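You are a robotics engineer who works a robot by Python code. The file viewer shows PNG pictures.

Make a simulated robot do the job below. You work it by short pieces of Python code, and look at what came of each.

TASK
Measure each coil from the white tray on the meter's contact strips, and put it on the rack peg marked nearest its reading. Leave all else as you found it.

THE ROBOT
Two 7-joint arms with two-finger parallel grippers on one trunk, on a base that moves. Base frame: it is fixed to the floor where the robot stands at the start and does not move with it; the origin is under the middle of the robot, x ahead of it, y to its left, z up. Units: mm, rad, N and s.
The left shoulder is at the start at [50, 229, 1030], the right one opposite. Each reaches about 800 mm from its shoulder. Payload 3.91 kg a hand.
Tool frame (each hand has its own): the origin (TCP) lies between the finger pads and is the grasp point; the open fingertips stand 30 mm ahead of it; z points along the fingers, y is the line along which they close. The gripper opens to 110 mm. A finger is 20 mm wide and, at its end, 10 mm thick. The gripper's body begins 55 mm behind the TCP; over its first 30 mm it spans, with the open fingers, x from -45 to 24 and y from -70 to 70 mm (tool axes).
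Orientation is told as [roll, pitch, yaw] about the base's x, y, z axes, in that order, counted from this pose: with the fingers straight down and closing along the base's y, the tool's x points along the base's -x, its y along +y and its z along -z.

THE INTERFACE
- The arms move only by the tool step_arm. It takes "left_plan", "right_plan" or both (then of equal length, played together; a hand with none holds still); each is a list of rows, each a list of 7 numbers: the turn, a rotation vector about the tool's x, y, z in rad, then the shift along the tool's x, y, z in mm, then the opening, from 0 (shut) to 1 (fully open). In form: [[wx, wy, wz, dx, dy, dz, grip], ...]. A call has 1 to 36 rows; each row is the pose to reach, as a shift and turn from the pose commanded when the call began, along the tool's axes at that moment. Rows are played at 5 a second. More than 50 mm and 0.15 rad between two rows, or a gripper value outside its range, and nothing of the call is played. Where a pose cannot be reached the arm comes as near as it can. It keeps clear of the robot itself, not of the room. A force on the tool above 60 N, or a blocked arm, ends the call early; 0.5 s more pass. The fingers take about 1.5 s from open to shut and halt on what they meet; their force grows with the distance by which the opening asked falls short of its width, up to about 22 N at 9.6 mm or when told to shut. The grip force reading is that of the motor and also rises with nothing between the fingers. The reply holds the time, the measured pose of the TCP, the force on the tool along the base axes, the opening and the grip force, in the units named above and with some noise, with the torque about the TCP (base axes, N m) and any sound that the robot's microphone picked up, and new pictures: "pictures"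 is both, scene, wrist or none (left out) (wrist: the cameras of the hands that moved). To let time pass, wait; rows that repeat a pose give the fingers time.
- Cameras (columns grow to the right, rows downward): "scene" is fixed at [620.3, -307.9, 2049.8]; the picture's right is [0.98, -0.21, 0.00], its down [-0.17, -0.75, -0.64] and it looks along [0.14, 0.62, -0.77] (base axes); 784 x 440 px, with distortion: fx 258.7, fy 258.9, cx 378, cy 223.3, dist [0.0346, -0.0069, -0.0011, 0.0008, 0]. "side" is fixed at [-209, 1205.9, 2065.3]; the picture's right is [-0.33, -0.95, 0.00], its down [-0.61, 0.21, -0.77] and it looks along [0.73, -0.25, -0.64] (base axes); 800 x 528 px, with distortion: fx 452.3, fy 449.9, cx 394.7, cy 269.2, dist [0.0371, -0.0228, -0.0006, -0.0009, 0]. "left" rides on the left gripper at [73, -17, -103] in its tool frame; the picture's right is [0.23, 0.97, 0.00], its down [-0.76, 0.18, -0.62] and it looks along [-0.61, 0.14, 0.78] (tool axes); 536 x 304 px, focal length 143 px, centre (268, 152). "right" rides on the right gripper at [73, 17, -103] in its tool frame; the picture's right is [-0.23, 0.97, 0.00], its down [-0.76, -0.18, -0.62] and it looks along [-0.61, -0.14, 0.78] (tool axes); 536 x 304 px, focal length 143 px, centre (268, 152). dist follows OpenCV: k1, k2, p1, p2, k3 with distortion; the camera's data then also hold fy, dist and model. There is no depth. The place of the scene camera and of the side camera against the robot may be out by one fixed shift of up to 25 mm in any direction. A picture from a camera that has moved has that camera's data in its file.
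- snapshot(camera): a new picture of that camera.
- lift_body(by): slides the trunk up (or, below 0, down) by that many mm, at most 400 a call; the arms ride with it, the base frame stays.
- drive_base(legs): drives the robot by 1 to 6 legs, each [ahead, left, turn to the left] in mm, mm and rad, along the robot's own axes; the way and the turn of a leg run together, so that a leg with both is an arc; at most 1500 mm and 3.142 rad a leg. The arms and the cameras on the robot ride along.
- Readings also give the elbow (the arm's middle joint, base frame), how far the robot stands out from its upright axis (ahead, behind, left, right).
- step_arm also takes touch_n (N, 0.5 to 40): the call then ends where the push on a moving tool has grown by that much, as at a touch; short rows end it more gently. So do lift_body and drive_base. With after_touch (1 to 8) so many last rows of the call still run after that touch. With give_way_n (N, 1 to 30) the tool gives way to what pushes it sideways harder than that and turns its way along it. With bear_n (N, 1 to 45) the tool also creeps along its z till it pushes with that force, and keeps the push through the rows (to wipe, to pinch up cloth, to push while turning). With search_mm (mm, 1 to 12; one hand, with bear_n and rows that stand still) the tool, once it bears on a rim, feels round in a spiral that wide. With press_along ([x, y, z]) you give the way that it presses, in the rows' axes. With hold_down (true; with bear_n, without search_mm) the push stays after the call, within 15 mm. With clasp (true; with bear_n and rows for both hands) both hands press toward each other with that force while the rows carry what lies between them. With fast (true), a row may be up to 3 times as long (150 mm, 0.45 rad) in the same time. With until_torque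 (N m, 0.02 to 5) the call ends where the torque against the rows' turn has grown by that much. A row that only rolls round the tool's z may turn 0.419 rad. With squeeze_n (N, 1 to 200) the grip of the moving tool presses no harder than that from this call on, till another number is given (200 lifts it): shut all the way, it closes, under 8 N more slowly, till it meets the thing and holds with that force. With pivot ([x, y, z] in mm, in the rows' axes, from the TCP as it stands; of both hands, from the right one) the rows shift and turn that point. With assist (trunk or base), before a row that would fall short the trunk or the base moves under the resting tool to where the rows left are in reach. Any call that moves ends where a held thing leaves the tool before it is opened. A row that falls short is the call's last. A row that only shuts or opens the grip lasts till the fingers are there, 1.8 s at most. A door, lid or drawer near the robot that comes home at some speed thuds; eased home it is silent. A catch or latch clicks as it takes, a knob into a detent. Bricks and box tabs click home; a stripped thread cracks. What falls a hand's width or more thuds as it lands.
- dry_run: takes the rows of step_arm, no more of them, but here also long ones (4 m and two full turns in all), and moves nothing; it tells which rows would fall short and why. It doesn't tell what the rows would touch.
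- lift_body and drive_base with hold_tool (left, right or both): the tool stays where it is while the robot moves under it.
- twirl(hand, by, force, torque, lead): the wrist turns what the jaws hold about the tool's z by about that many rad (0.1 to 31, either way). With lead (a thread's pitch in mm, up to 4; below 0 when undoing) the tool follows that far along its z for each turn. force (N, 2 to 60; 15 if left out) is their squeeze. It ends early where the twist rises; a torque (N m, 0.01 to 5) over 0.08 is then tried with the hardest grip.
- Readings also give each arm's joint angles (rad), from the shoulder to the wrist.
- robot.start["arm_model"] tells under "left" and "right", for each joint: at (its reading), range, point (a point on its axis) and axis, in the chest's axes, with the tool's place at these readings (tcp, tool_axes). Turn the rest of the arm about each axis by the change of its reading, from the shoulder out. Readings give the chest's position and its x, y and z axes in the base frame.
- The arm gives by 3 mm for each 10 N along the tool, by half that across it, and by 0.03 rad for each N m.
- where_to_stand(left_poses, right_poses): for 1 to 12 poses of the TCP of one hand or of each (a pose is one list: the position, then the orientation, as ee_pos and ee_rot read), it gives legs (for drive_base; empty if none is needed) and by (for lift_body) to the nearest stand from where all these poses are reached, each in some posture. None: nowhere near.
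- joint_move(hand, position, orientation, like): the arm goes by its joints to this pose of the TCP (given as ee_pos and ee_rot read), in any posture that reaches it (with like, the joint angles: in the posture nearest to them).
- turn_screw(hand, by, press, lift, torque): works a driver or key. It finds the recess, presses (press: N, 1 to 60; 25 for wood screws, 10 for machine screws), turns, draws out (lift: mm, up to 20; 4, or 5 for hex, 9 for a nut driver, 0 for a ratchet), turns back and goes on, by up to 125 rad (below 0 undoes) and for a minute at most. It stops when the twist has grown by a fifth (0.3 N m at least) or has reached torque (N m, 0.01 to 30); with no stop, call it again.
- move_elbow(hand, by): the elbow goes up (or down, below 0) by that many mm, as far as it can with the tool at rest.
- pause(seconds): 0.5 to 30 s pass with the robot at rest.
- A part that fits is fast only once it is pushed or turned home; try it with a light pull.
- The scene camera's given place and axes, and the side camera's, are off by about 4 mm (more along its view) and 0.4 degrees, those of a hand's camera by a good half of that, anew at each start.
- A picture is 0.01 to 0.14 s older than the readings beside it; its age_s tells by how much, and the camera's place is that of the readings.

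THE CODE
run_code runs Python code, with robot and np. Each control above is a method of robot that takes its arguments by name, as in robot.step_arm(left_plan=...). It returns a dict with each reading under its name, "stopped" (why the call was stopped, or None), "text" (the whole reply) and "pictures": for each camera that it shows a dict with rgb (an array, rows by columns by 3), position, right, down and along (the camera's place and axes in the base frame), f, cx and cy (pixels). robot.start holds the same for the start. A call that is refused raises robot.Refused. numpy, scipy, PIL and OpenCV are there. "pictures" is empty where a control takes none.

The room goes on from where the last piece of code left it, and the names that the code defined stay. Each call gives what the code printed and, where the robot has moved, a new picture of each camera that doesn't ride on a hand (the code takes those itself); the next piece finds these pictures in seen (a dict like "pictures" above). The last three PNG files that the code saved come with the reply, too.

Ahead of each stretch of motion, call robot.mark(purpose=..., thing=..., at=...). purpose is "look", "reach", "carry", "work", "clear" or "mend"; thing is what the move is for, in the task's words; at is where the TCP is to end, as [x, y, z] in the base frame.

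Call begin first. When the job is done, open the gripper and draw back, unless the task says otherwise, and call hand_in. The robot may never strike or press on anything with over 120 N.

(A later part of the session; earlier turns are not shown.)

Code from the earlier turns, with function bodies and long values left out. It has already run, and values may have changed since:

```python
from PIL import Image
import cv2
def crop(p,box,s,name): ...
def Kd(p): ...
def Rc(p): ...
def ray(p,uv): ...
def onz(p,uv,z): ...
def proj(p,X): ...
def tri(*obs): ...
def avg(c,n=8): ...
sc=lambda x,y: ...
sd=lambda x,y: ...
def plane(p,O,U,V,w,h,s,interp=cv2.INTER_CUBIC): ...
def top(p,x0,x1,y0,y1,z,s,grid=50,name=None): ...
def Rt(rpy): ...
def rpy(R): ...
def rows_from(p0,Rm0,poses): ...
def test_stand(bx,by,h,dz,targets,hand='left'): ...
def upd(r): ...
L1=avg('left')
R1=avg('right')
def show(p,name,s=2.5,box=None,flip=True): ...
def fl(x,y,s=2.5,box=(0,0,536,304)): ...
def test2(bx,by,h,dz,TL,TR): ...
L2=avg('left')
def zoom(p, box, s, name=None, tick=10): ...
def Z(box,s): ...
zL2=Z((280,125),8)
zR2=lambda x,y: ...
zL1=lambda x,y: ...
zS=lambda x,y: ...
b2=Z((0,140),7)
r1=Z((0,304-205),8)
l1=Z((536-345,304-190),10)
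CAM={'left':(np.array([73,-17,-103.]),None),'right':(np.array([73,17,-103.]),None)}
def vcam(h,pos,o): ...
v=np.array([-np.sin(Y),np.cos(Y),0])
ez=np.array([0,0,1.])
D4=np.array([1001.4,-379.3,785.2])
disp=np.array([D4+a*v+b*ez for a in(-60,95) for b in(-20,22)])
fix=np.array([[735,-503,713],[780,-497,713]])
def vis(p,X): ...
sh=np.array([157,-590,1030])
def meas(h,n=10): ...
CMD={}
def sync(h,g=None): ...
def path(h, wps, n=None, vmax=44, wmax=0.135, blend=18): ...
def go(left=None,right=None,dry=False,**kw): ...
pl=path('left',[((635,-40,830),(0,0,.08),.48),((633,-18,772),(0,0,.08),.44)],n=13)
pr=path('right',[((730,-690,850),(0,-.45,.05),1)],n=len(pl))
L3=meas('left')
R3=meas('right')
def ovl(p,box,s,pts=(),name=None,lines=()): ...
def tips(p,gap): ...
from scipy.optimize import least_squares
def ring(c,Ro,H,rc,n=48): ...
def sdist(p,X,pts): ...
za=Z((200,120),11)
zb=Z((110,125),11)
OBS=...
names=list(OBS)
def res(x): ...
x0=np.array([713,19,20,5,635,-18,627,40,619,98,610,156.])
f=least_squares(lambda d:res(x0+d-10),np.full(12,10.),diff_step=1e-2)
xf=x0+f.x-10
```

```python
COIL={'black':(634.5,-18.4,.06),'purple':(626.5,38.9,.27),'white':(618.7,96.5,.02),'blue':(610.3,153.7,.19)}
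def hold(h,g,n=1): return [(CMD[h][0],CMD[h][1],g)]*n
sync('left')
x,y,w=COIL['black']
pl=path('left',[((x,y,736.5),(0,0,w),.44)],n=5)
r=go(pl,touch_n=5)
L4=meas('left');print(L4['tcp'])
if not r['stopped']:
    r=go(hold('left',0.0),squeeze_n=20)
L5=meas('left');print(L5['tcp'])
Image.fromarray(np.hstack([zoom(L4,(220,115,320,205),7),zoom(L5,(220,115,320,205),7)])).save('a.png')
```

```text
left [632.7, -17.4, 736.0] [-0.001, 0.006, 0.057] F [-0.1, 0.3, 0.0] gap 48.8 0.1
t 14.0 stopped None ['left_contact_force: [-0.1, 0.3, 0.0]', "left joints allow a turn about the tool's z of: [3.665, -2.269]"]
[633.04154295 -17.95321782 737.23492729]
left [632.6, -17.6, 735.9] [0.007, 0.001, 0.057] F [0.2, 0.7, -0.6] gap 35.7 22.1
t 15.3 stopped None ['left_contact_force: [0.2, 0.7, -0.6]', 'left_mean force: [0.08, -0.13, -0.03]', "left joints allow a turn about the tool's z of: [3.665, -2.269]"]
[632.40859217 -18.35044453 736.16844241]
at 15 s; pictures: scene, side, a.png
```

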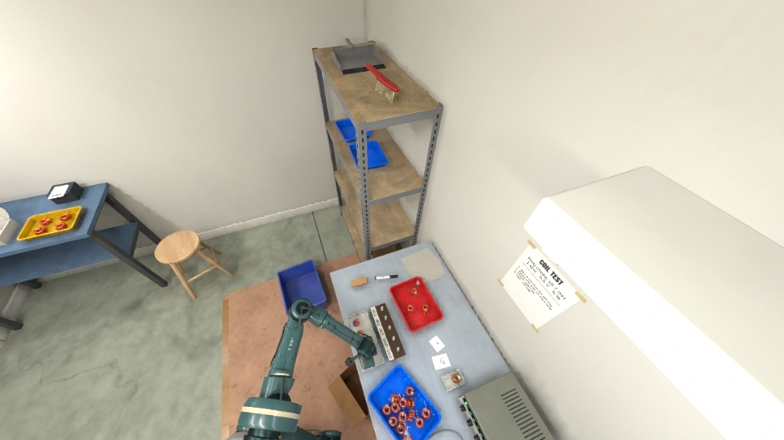

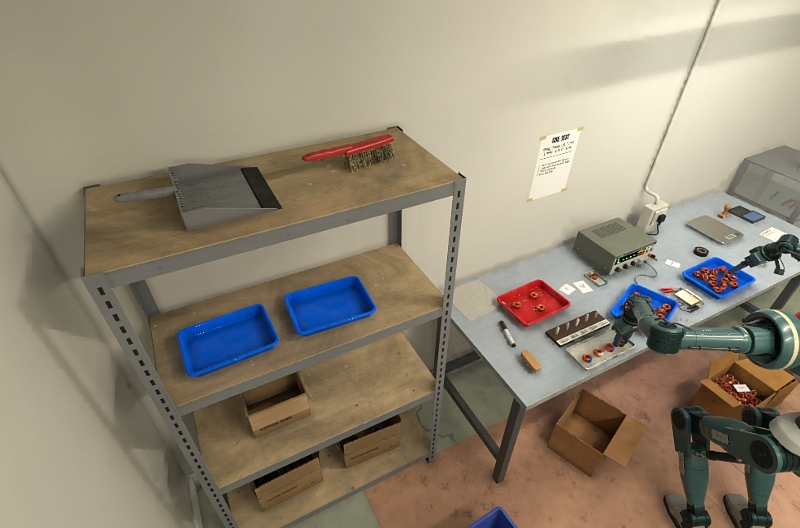

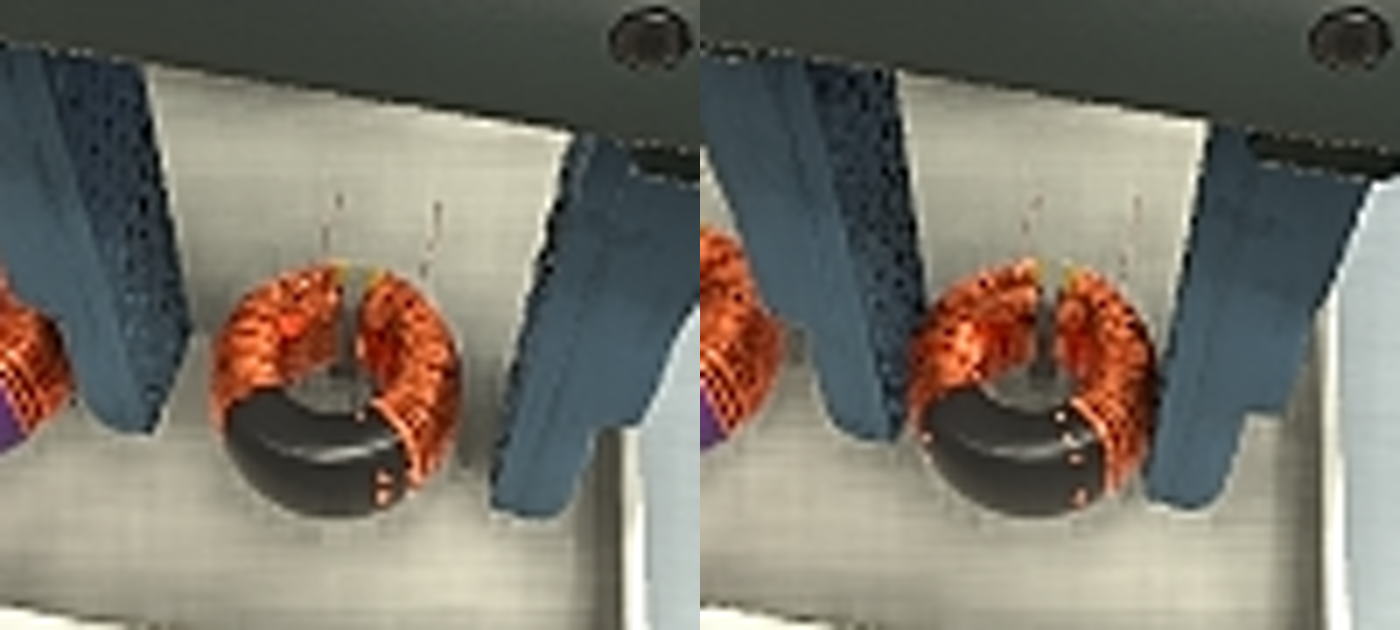

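```python
CMD['left']=[np.array([632.7,-17.9,736.5]),Rt((.003,.003,.0575)),0.0]
z3=Z((60,210),11)
print('corner',tri((L2,zL2(241,198)),(L1,zL1(436,870)),(R3,z3(522,390))))
print('tab',tri((L2,zL2(392,135)),(L1,zL1(603,845)),(R3,z3(1005,168))))
for z in(711,713):print(onz(R3,z3(895,517),z),onz(R3,z3(705,925),z),onz(R3,z3(1025,230),z))
def toolcam(p,h='left'):
    C=CAM[h][1];return dict(rgb=p['rgb'],position=CAM[h][0],right=C[0],down=C[1],along=C[2],f=143.2,cx=268,cy=152)
z5=lambda x,y:Z((220,115),7)(x-700,y)
T5=toolcam(L5)
pts=[z5(*q) for q in[(908,380),(935,310),(985,272),(1040,260),(1110,282),(1150,345),(1145,455),(1100,505),(1030,520),(960,495),(920,445)]]
f=least_squares(lambda d:np.array(sdist(T5,ring(np.array([-2,0,23.5])+d-10,18,18,4.3),pts)),np.full(3,10.),diff_step=1e-2);print('in hand',np.array([-2,0,23.5])+f.x-10,np.std(f.fun))
print('leads',onz(T5,z5(1040,195),32),onz(T5,z5(1138,200),32))
for c in [((790,-700,850),(0,-.5,.1)),((790,-720,850),(0,-.4,.1)),((780,-720,850),(0,-.35,.15)),((790,-740,850),(0,-.4,.15)),((770,-740,840),(0,-.3,.2)),((770,-720,830),(0,-.3,.2))]:
    p=vcam('right',*c);q=proj(p,disp);o=p['position'];t=(-470-o[1])/(disp[2][1]-o[1])
    print(c,vis(p,disp),vis(p,fix),round(np.linalg.norm(q[0]-q[2])),(o+t*(disp[2]-o)).round(),round(np.linalg.norm(np.array(c[0])-190*Rt(c[1])[:,2]-sh)),q.round().tolist())
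```

```text
corner (array([ 788. , -440.4,  713.3]), [1.3, 1.6, 1.5])
tab (array([ 808.2, -492.3,  714.3]), [2.1, 1.7, 2.5])
[ 761.15820804 -502.25040725  711.        ] [ 720.80129373 -507.42566851  711.        ] [ 801.99913714 -496.44609482  711.        ]
[ 759.74685651 -503.99187628  713.        ] [ 719.78892305 -509.11597332  713.        ] [ 800.18401962 -498.24494707  713.        ]
in hand [-1.07752578  0.05785774 23.08723265] 0.37179795804072796
leads [-45.64852106   9.40632091  32.        ] [-48.50198758  -8.05096761  32.        ]
((790, -700, 850), (0, -0.5, 0.1)) 0.0 0 78 [ 847. -470.  828.] 555 [[379.0, 138.0], [387.0, 154.0], [456.0, 123.0], [468.0, 140.0]]
((790, -720, 850), (0, -0.4, 0.1)) 0.0 0 80 [ 856. -470.  830.] 576 [[391.0, 147.0], [400.0, 163.0], [469.0, 133.0], [484.0, 149.0]]
((780, -720, 850), (0, -0.35, 0.15)) 0.0 0.955 71 [ 854. -470.  832.] 576 [[382.0, 158.0], [390.0, 173.0], [452.0, 147.0], [466.0, 162.0]]
((790, -740, 850), (0, -0.4, 0.15)) 0.0 0 73 [ 863. -470.  827.] 583 [[390.0, 150.0], [399.0, 165.0], [463.0, 138.0], [477.0, 154.0]]
((770, -740, 840), (0, -0.3, 0.2)) 0.0 32.47 66 [ 859. -470.  826.] 581 [[383.0, 171.0], [392.0, 186.0], [449.0, 163.0], [463.0, 178.0]]
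((770, -720, 830), (0, -0.3, 0.2)) 0.0 36.29001 67 [ 853. -470.  825.] 576 [[377.0, 175.0], [386.0, 191.0], [444.0, 167.0], [458.0, 183.0]]
at 15 s; pictures: none, as the robot has not moved
```

```python
FY=0.137-np.pi/2
GAP=np.array([759.6,-502.8])
fu=np.array([np.cos(.137),np.sin(.137)]);fv=np.array([-np.sin(.137),np.cos(.137)])
t=GAP+39*fv-0.7*fu;print(t)
pl=path('left',[((634,-19,815),(0,0,.06),0),((t[0],t[1]+8,822),(0,0,FY),0),((t[0],t[1],764),(0,0,FY),0)],n=19)
pr=path('right',[((772,-725,838),(0,-.33,.15),.3)],n=len(pl))
d=go(pl,pr,dry=True);print(d)
if d.startswith('every'):
    robot.mark(purpose='carry',thing="coil with the black band to the meter's contact strips",at=[t[0],t[1],750])
    go(pl,pr)
    L6=meas('left');R6=meas('right');print(L6['tcp'])
    zoom(L6,(180,100,380,230),6,'a.png');show(R6,'b.png')
```

```text
[ 753.580257  -464.2610237]
right hand would fall short: row 15, 16, 17, 18, 19 (row 15: joint 7 at its end (1 is at the shoulder); short by 3.0 mm and 0.017 rad; another posture of the arm reaches the last pose; with assist the robot looks for a place from which the rows are in reach)
at 15 s; pictures: scene, side
```

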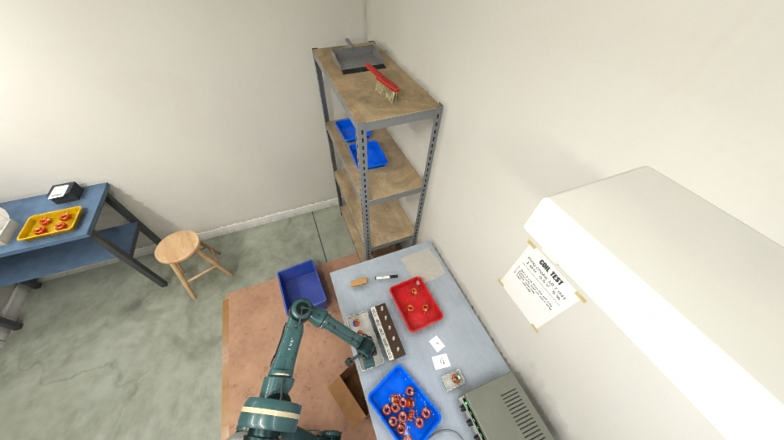

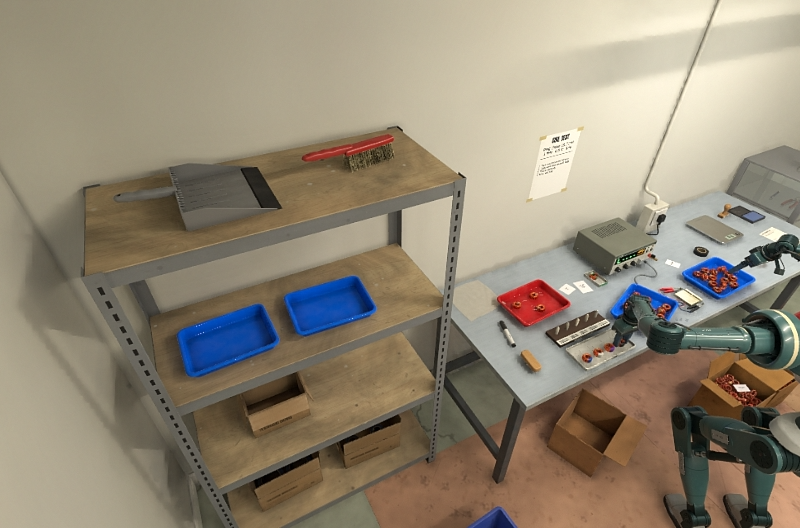

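```python
ok=None
for c in [((755,-720,830),(0,-.33,.06)),((750,-720,825),(0,-.33,.02)),((745,-720,825),(0,-.33,-.03))]:
    p=vcam('right',*c)
    pr=path('right',[(*c,.3)],n=len(pl));d=go(pl,pr,dry=True)
    print(c,vis(p,fix),proj(p,disp).round().tolist(),d)
    if d.startswith('every'): ok=c;break
if ok:
    robot.mark(purpose='carry',thing="coil with the black band to the meter's contact strips",at=[t[0],t[1],750])
    go(pl,pr)
    L6=meas('left');R6=meas('right');print(L6['tcp'])
    zoom(L6,(180,100,380,230),6,'a.png');show(R6,'b.png')
```

```text
((755, -720, 830), (0, -0.33, 0.06)) 16.235 [[396.0, 166.0], [406.0, 182.0], [476.0, 152.0], [494.0, 169.0]] every row is in reach
left [754.5, -464.8, 764.6] [0.001, 0.001, -1.428] F [-0.1, -0.1, -0.2] gap 35.7 22.3
right [755.8, -720.0, 830.8] [-0.003, -0.331, 0.058] F [0.1, 0.5, -0.2] gap 33.2 0.0
t 19.6 stopped None ['left_contact_force: [-0.1, -0.1, -0.2]', "left joints allow a turn about the tool's z of: [2.618, -3.84]", "right joints allow a turn about the tool's z of: [6.283, 0.0]"]
[ 753.70279412 -464.68119099  763.0032759 ]
at 20 s; pictures: scene, side, a.png, b.png
```

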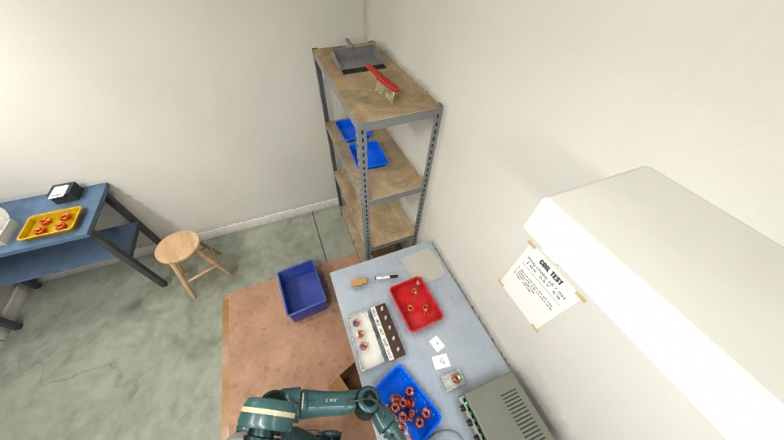

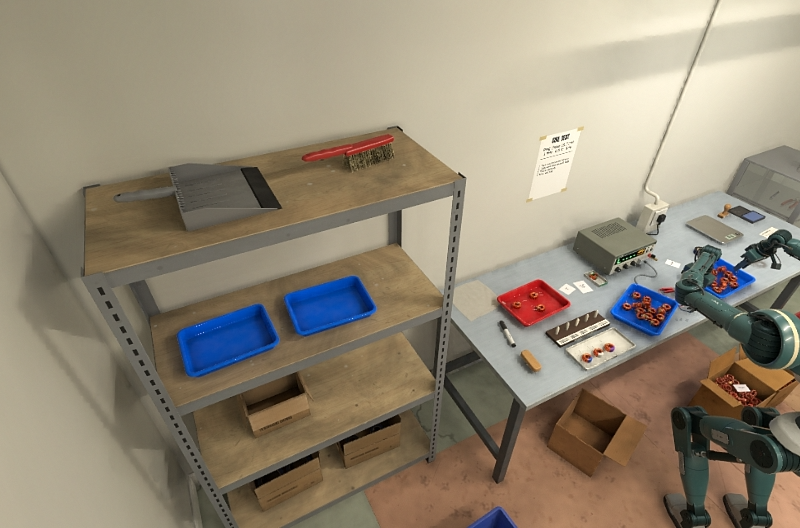

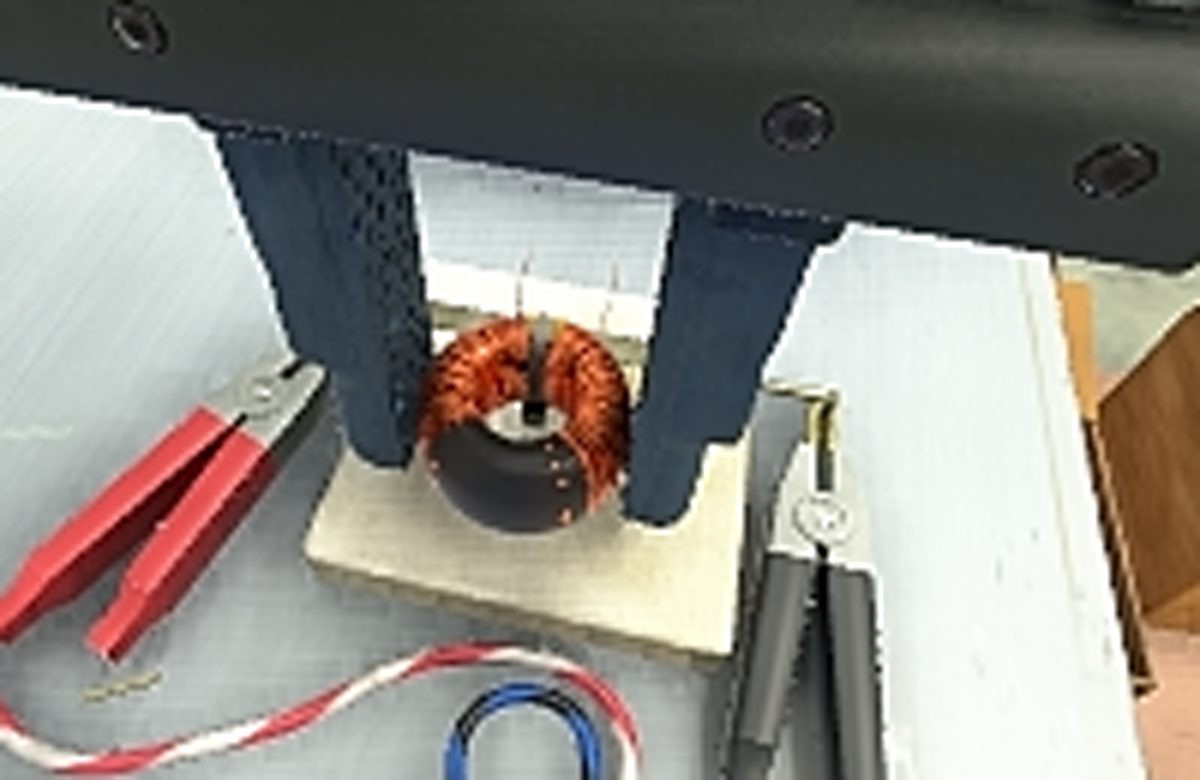

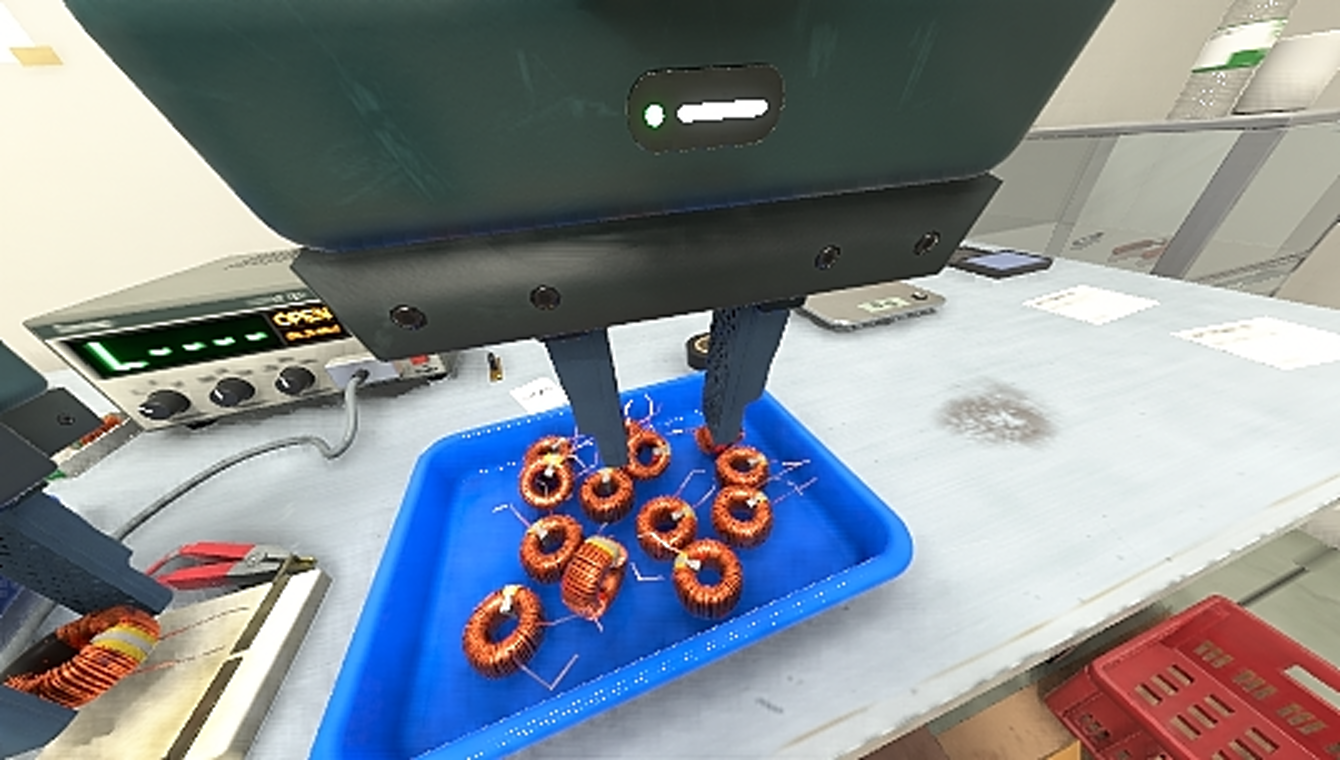

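```python
Rm=CMD['left'][1];pc=CMD['left'][0]
lt=[pc+Rm@np.array(q) for q in[(-45.6,9.4,32),(-48.5,-8,32)]]
strip=[[*(GAP+a*fu),z] for a,z in[(40,712),(40,718),(1.5,718),(1.5,712),(-1.5,712),(-1.5,718),(-40,718)]]
ovl(R6,(0,205,140,304),10,lt+[q-[0,0,14] for q in lt],'a.png',[strip])
zoom(R6,(0,105,190,185),7,'b.png')
ovl(L6,(220,125,330,215),10,lt,'c.png',[strip]);
```

```text
at 20 s; pictures: a.png, b.png, c.png
```

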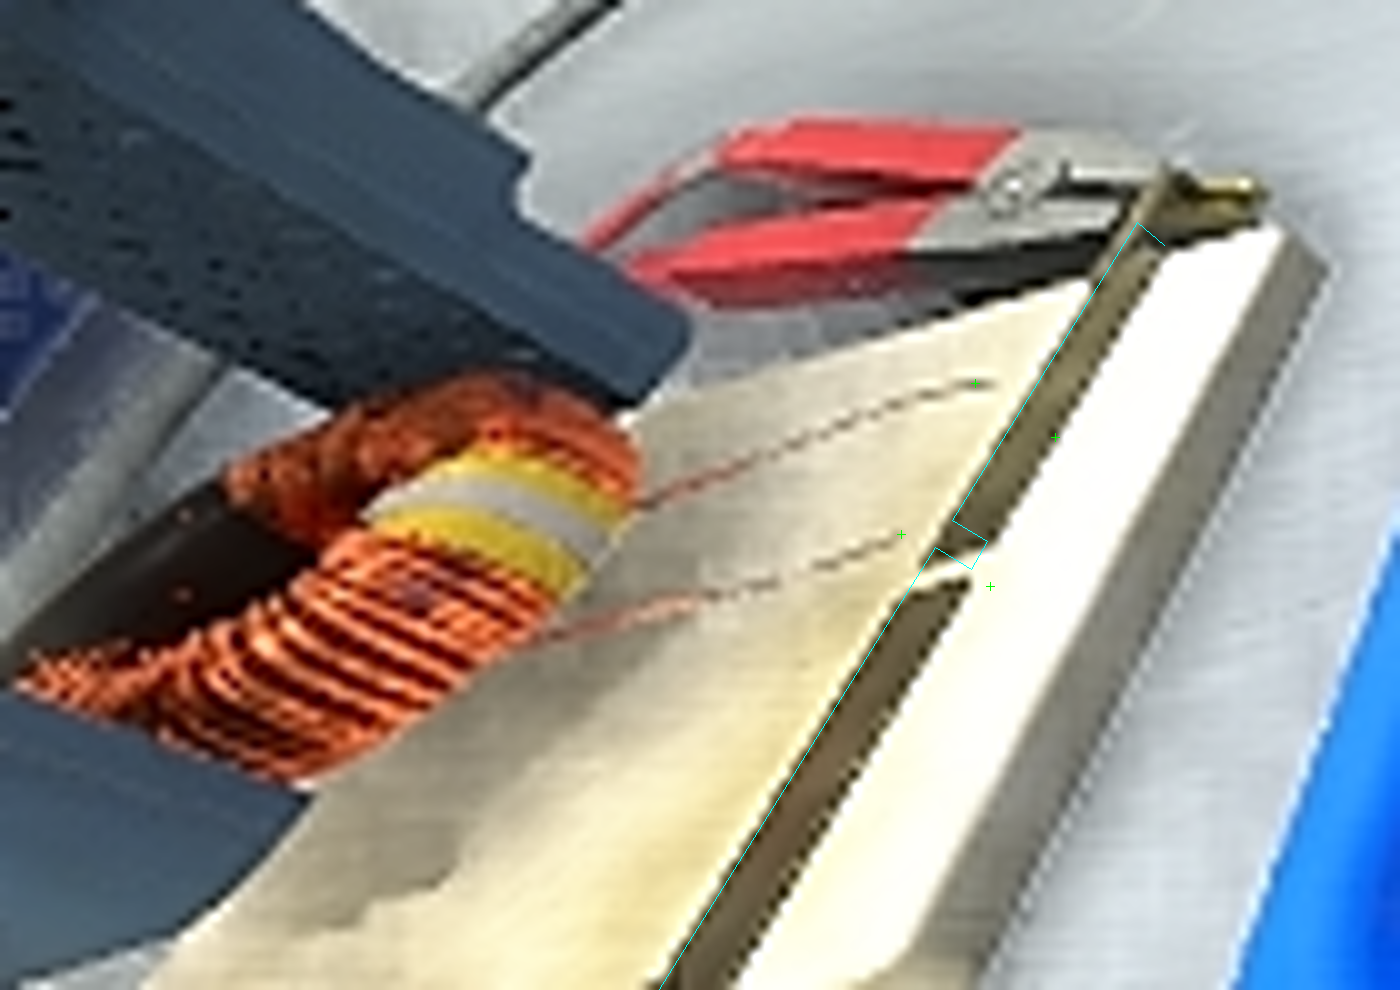

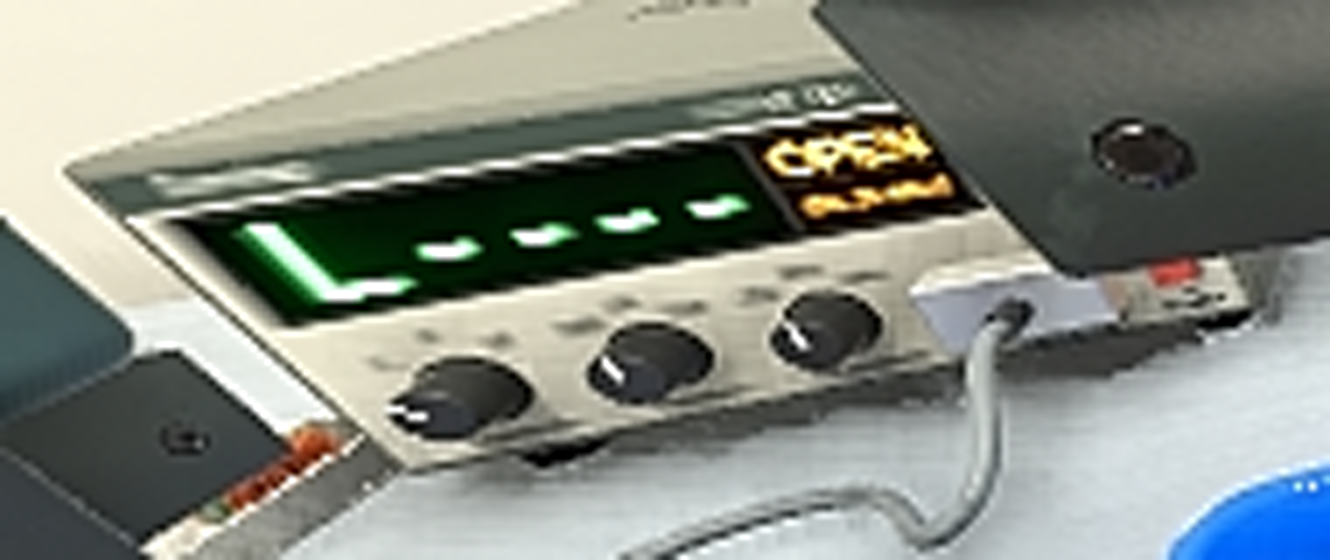

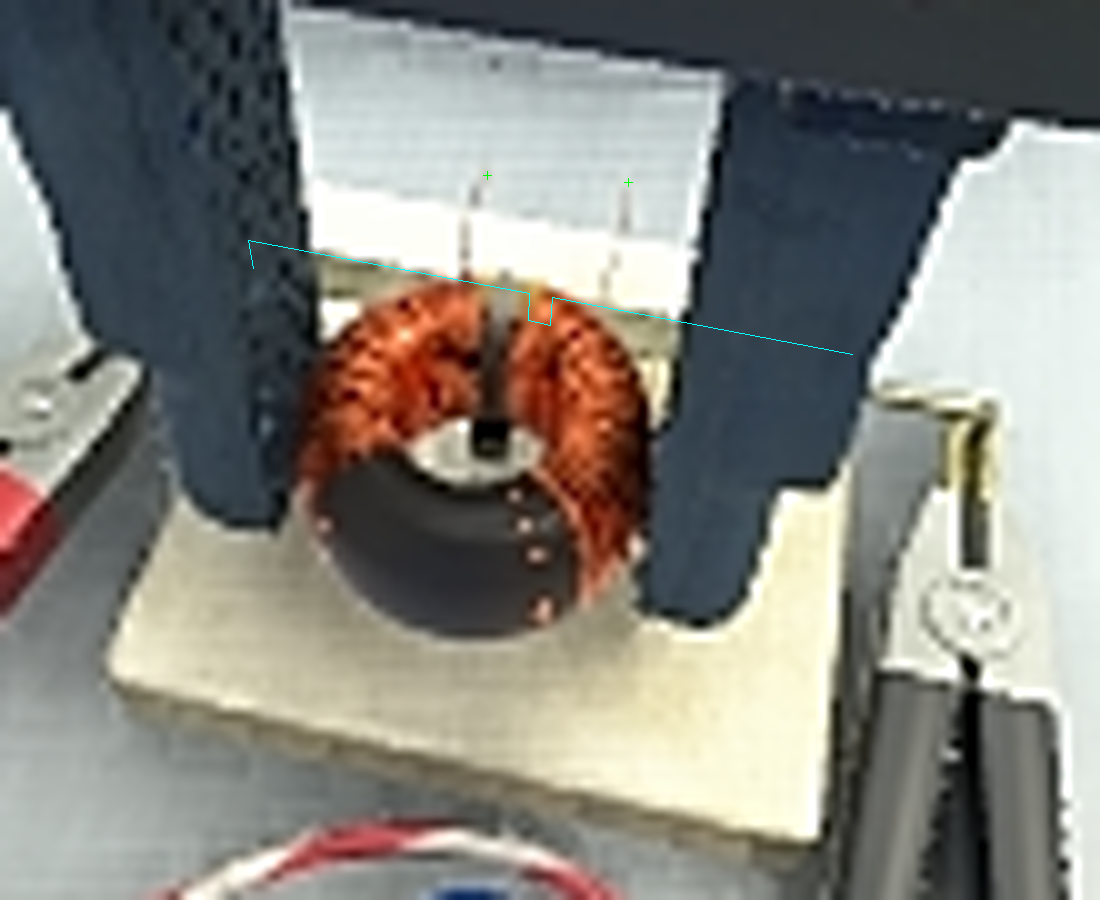

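```python
zr=Z((0,205),10);zl=Z((220,125),10)
def F(X): X=np.array(X);return np.array([(X[:2]-GAP)@fu,(X[:2]-GAP)@fv,X[2]]).round(1)
print('tips',[ (F(a),b) for a,b in(tri((R6,zr(998,384)),(L6,zl(484,176))),tri((R6,zr(903,535)),(L6,zl(628,184))))])
for z in(710,712,714,716):
    print(z,'R inner',F(onz(R6,zr(915,578),z)),F(onz(R6,zr(650,985),z)),'R outer',F(onz(R6,zr(982,563),z)),F(onz(R6,zr(733,985),z)),'R blockedge',F(onz(R6,zr(1280,228),z)),F(onz(R6,zr(905,955),z)))
    print('   L inner',F(onz(L6,zl(330,297),z)),F(onz(L6,zl(660,358),z)),'L outer',F(onz(L6,zl(330,264),z)),F(onz(L6,zl(660,318),z)),'L blockedge',F(onz(L6,zl(340,184),z)),F(onz(L6,zl(670,245),z)))
print('corner FL',F(tri((L6,zl(108,672)),(R3,z3(522,390)),(L2,zL2(241,198)))[0]))
print('lead pts R',[F(onz(R6,zr(*q),732)) for q in[(640,508),(800,443),(900,400),(998,384),(540,638),(690,602),(790,578),(903,535)]])
print('lead pts L',[F(onz(L6,zl(*q),732)) for q in[(465,275),(468,215),(484,176),(605,298),(620,240),(628,184)]])
print('tcp',F(pc))
```

```text
tips [(array([  9.2,  -7.7, 730.3]), [0.2, 0.2]), (array([ -8.8,  -9.5, 731.7]), [0.1, 0.1])]
710 R inner [  1.    8.3 710. ] [-35.1   9.4 710. ] R outer [2.0e-01 1.0e+00 7.1e+02] [-37.9   0.8 710. ] R blockedge [ 39.  -13.9 710. ] [-40.8 -15.3 710. ]
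   L inner [ 28.9   0.9 710. ] [-1.66e+01  6.00e-01  7.10e+02] L outer [ 30.6  -4.6 710. ] [-15.6  -5.9 710. ] L blockedge [ 33.5 -19.2 710. ] [-15.  -18.9 710. ]
712 R inner [-4.00e-01  6.20e+00  7.12e+02] [-36.1   7.4 712. ] R outer [ -1.2  -1.  712. ] [-38.9  -1.2 712. ] R blockedge [ 37.2 -15.7 712. ] [-41.8 -17.1 712. ]
   L inner [ 28.3   2.3 712. ] [-16.6   2.  712. ] L outer [ 29.9  -3.1 712. ] [-15.6  -4.4 712. ] L blockedge [ 32.8 -17.5 712. ] [-15.  -17.2 712. ]
714 R inner [ -1.8   4.2 714. ] [-37.2   5.3 714. ] R outer [ -2.6  -2.9 714. ] [-39.9  -3.1 714. ] R blockedge [ 35.4 -17.5 714. ] [-42.7 -18.9 714. ]
   L inner [ 27.7   3.7 714. ] [-16.6   3.4 714. ] L outer [ 29.3  -1.6 714. ] [-15.6  -2.9 714. ] L blockedge [ 32.2 -15.8 714. ] [-15.1 -15.5 714. ]
716 R inner [ -3.3   2.1 716. ] [-38.2   3.3 716. ] R outer [ -4.   -4.9 716. ] [-40.9  -5.1 716. ] R blockedge [ 33.6 -19.3 716. ] [-43.7 -20.7 716. ]
   L inner [ 27.1   5.2 716. ] [-16.6   4.8 716. ] L outer [ 2.87e+01 -2.00e-01  7.16e+02] [-15.7  -1.4 716. ] L blockedge [ 31.5 -14.2 716. ] [-15.1 -13.9 716. ]
corner FL [ 36.2  58.2 714.6]
lead pts R [array([  4.9,  23.1, 732. ]), array([  7.4,   9.8, 732. ]), array([  9.4,   1.3, 732. ]), array([  7.6,  -9.5, 732. ]), array([ -7.9,  22.8, 732. ]), array([ -9.1,   9.1, 732. ]), array([-9.90e+00, -2.00e-01,  7.32e+02]), array([ -8.9,  -9.8, 732. ])]
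lead pts L [array([  7.6,   9.6, 732. ]), array([9.50e+00, 4.00e-01, 7.32e+02]), array([  9. ,  -6.3, 732. ]), array([ -9.2,   9.1, 732. ]), array([ -9.4,   0. , 732. ]), array([ -8.8,  -9.1, 732. ])]
tcp [-7.00e-01  3.90e+01  7.64e+02]
at 20 s; pictures: none, as the robot has not moved
```

```python
t=GAP+46.5*fv-1.5*fu
def line(h,p,o,g,n):
    p0=CMD[h][0];return [(p0+(np.array(p)-p0)*(i+1)/n,Rt(o),g) for i in range(n)]
def down(xy,zs,o,g): return [(np.array([xy[0],xy[1],z],float),Rt(o),g) for z in zs]
robot.mark(purpose='work',thing="coil with the black band on the meter's contact strips",at=[t[0],t[1],746])
pl=line('left',(t[0],t[1],751),(0,0,FY),0,3)+down(t,[749,748,747,746,745],(0,0,FY),0)
r=go(pl,touch_n=2)
def panel(p,s=4):
    return plane(p,D4+125*v+35*ez,-v,-ez,230,70,s,cv2.INTER_LANCZOS4)
L7=meas('left',2);R7=meas('right',2)
zoom(R7,(0,205,140,304),8,'a.png');Image.fromarray(panel(R7)).save('b.png');zoom(L7,(220,125,330,215),8,'c.png');
```

```text
left [751.6, -454.5, 746.6] [0.001, 0.003, -1.428] F [0.7, 1.0, -1.6] gap 35.4 22.1
t 21.6 stopped stopped in row 8 (left hand): the force on the tool changed by as much as was asked; the commanded pose now lies on the row's line, as far along as the tool got ['left_contact_force: [0.7, 1.0, -1.6]', "left joints allow a turn about the tool's z of: [2.618, -4.014]", "stopped in row 8 (left hand): the force on the tool changed by as much as was asked; the commanded pose now lies on the row's line, as far along as the tool got"]
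at 22 s; pictures: scene, side, a.png, b.png, c.png
```

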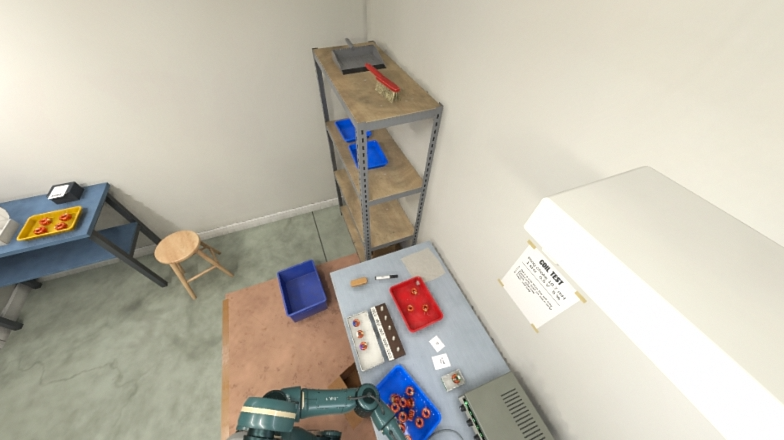

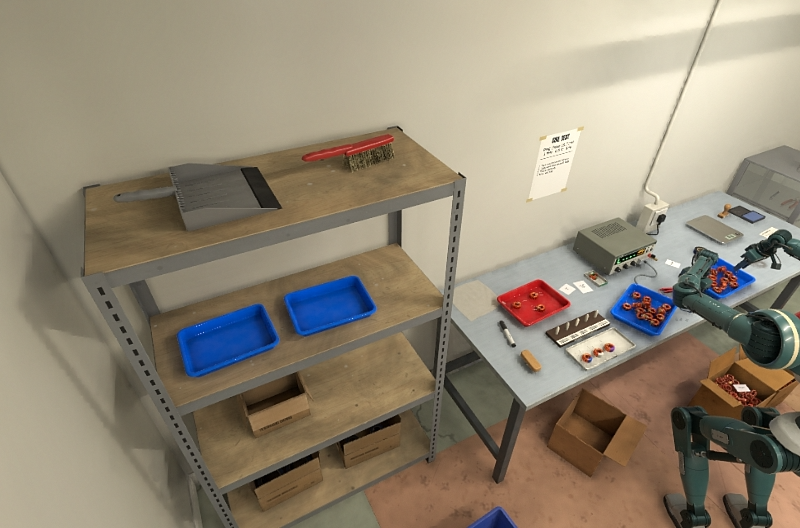

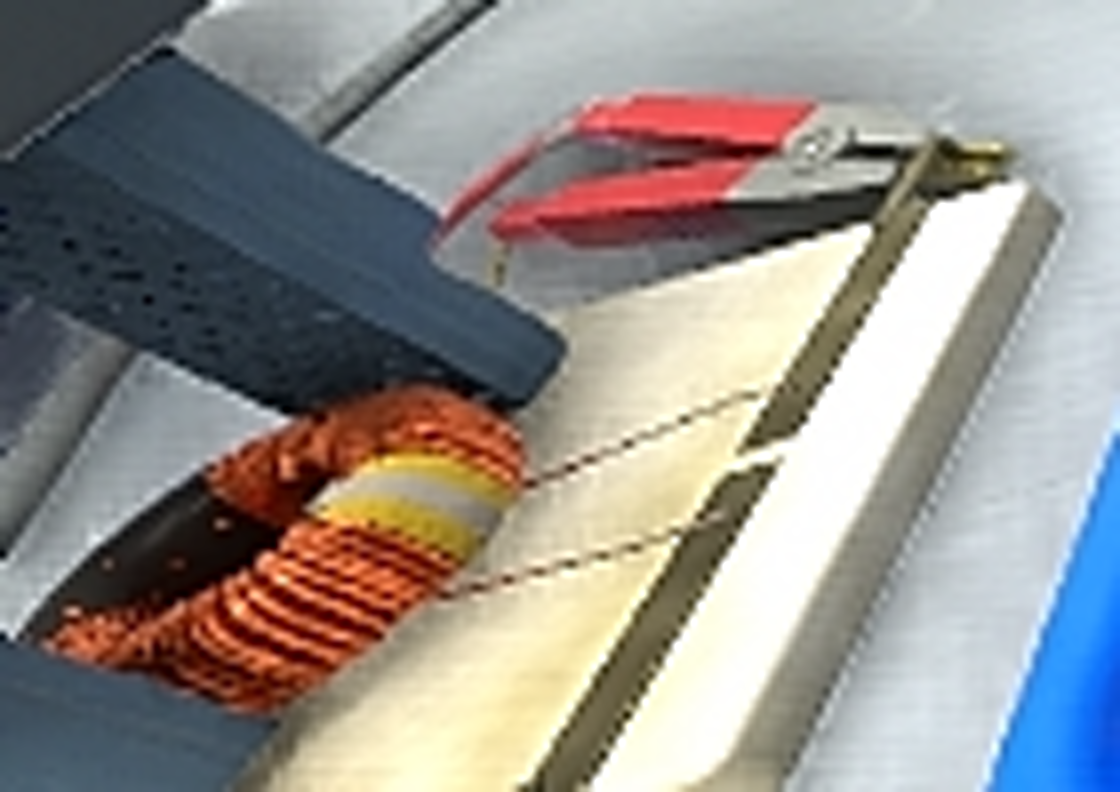

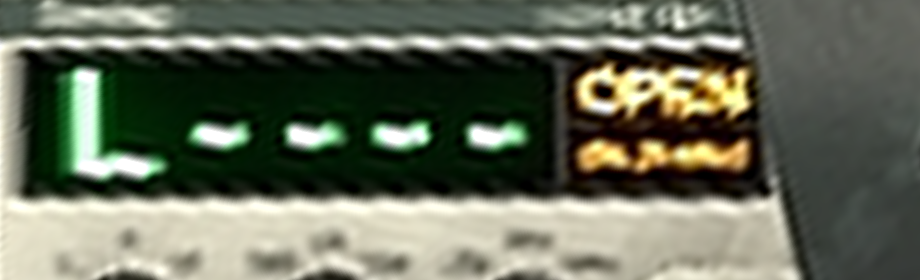

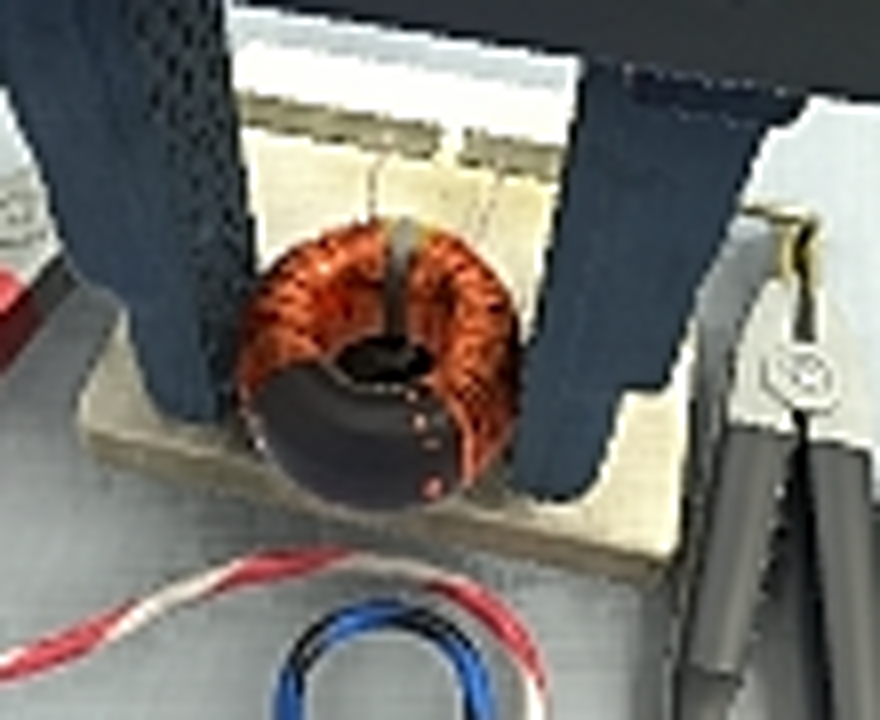

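```python
r=upd(robot.pause(seconds=0.8));print([l for l in r['text'].split('\n') if l.startswith('left')])
L7=meas('left',6);R7=meas('right',6);print(F(L7['tcp']),F(CMD['left'][0]))
zoom(R7,(55,230,115,290),16,'a.png');Image.fromarray(panel(R7)).save('b.png');zoom(L7,(245,125,295,165),20,'c.png');
```

```text
['left_ee_pos: [751.7, -454.7, 746.9]', 'left_ee_rot: [0.002, 0.003, -1.428]', 'left_contact_force: [0.1, -0.7, -0.4]', 'left_mean force: [0.26, -0.1, -0.36]', 'left_torque: [0.03, -0.01, -0.01]', 'left_finger_gap: 35.4', 'left_gripper_force: 22.1', 'left_joint angles: [1.262, 0.255, -1.316, 1.072, 1.223, -1.578, -0.318]', 'left_elbow: [603.6, -199.1, 942.4]']
[ -0.8  49.2 747.5] [ -0.9  49.4 747.2]
at 22 s; pictures: scene, side, a.png, b.png, c.png
```

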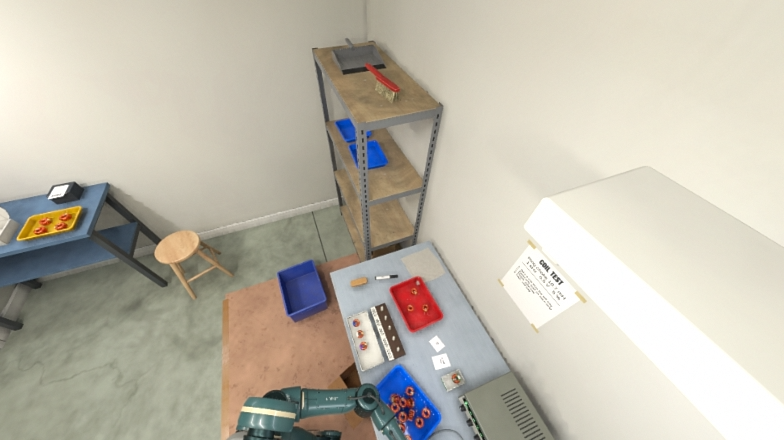

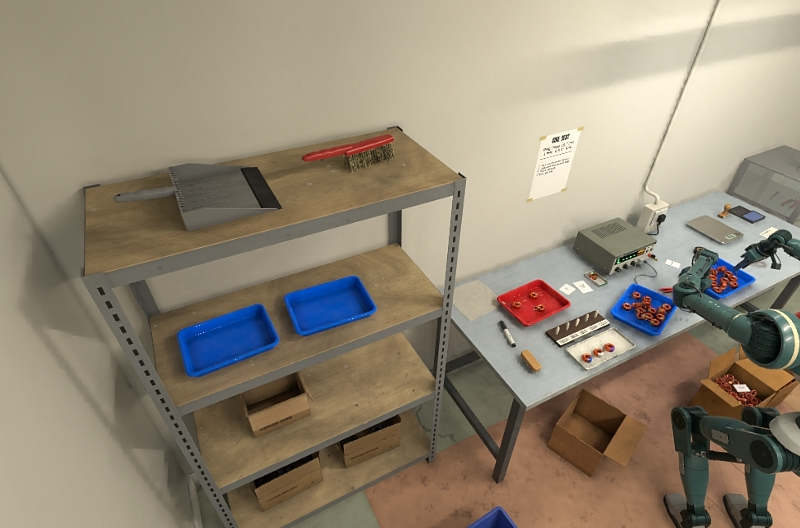

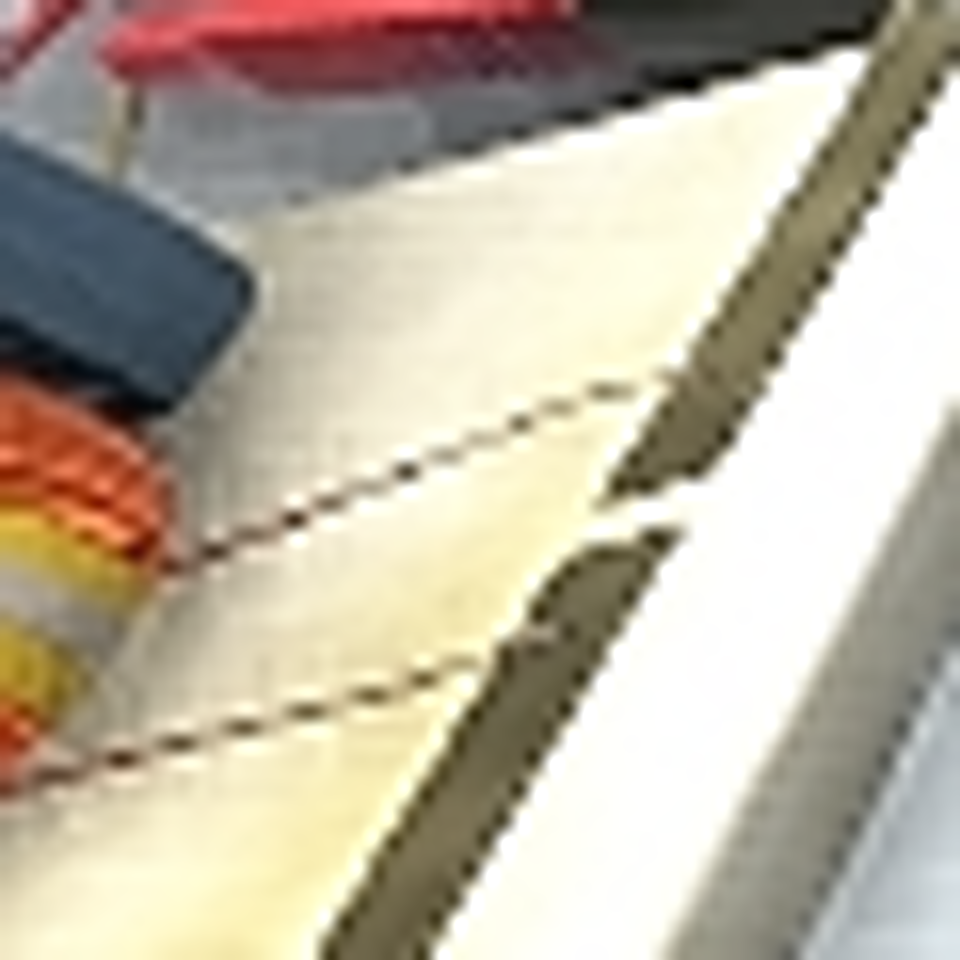

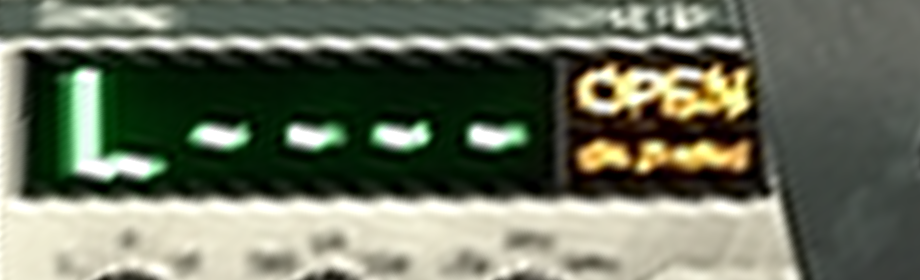

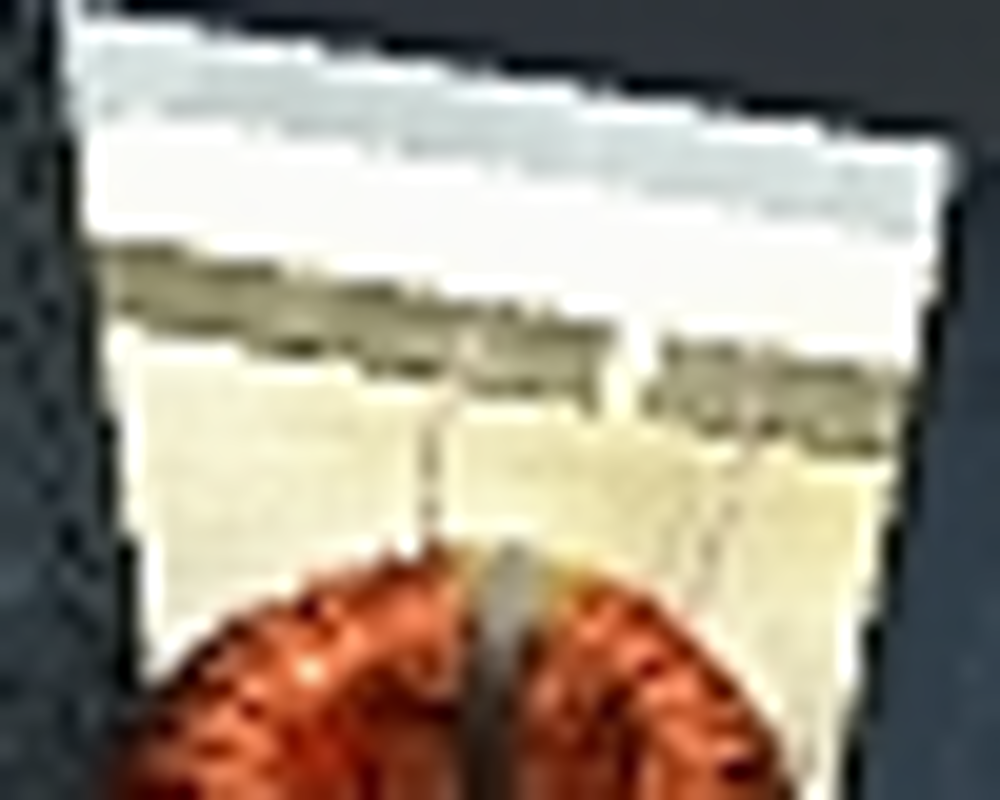

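```python
t=GAP+45.5*fv-2*fu
pl=line('left',(t[0],t[1],747),(0,0,FY),0,2)+down(t,[746.2,745.4,744.7,744],(0,0,FY),0)
r=go(pl,touch_n=3.5)
def look(sec=1.0):
    global L7,R7
    r=upd(robot.pause(seconds=sec));print('meanF',r['left_mean force'],r['left_torque'],[l for l in r['text'].split('\n') if 'sound' in l or 'hear' in l])
    L7=meas('left',4);R7=meas('right',4);print(F(L7['tcp']),F(r['left_ee_pos']))
    Image.fromarray(np.hstack([zoom(R7,(55,230,115,290),10),zoom(L7,(245,125,295,165),15)])).save('a.png');Image.fromarray(panel(R7)).save('b.png')
look()
```

```text
left [750.2, -459.6, 747.4] [-0.002, -0.003, -1.437] F [0.2, -0.5, 0.6] gap 35.4 21.7
t 24.3 stopped stopped in row 6 (left hand): the force on the tool changed by as much as was asked; the commanded pose now lies on the row's line, as far along as the tool got ['left_contact_force: [0.2, -0.5, 0.6]', "left joints allow a turn about the tool's z of: [2.618, -3.491]", "stopped in row 6 (left hand): the force on the tool changed by as much as was asked; the commanded pose now lies on the row's line, as far along as the tool got"]
meanF [-0.09, -0.27, 0.23] [-0.01, -0.02, -0.01] []
[ -1.9  43.3 746.4] [ -3.4  44.2 747.4]
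at 25 s; pictures: scene, side, a.png, b.png
```

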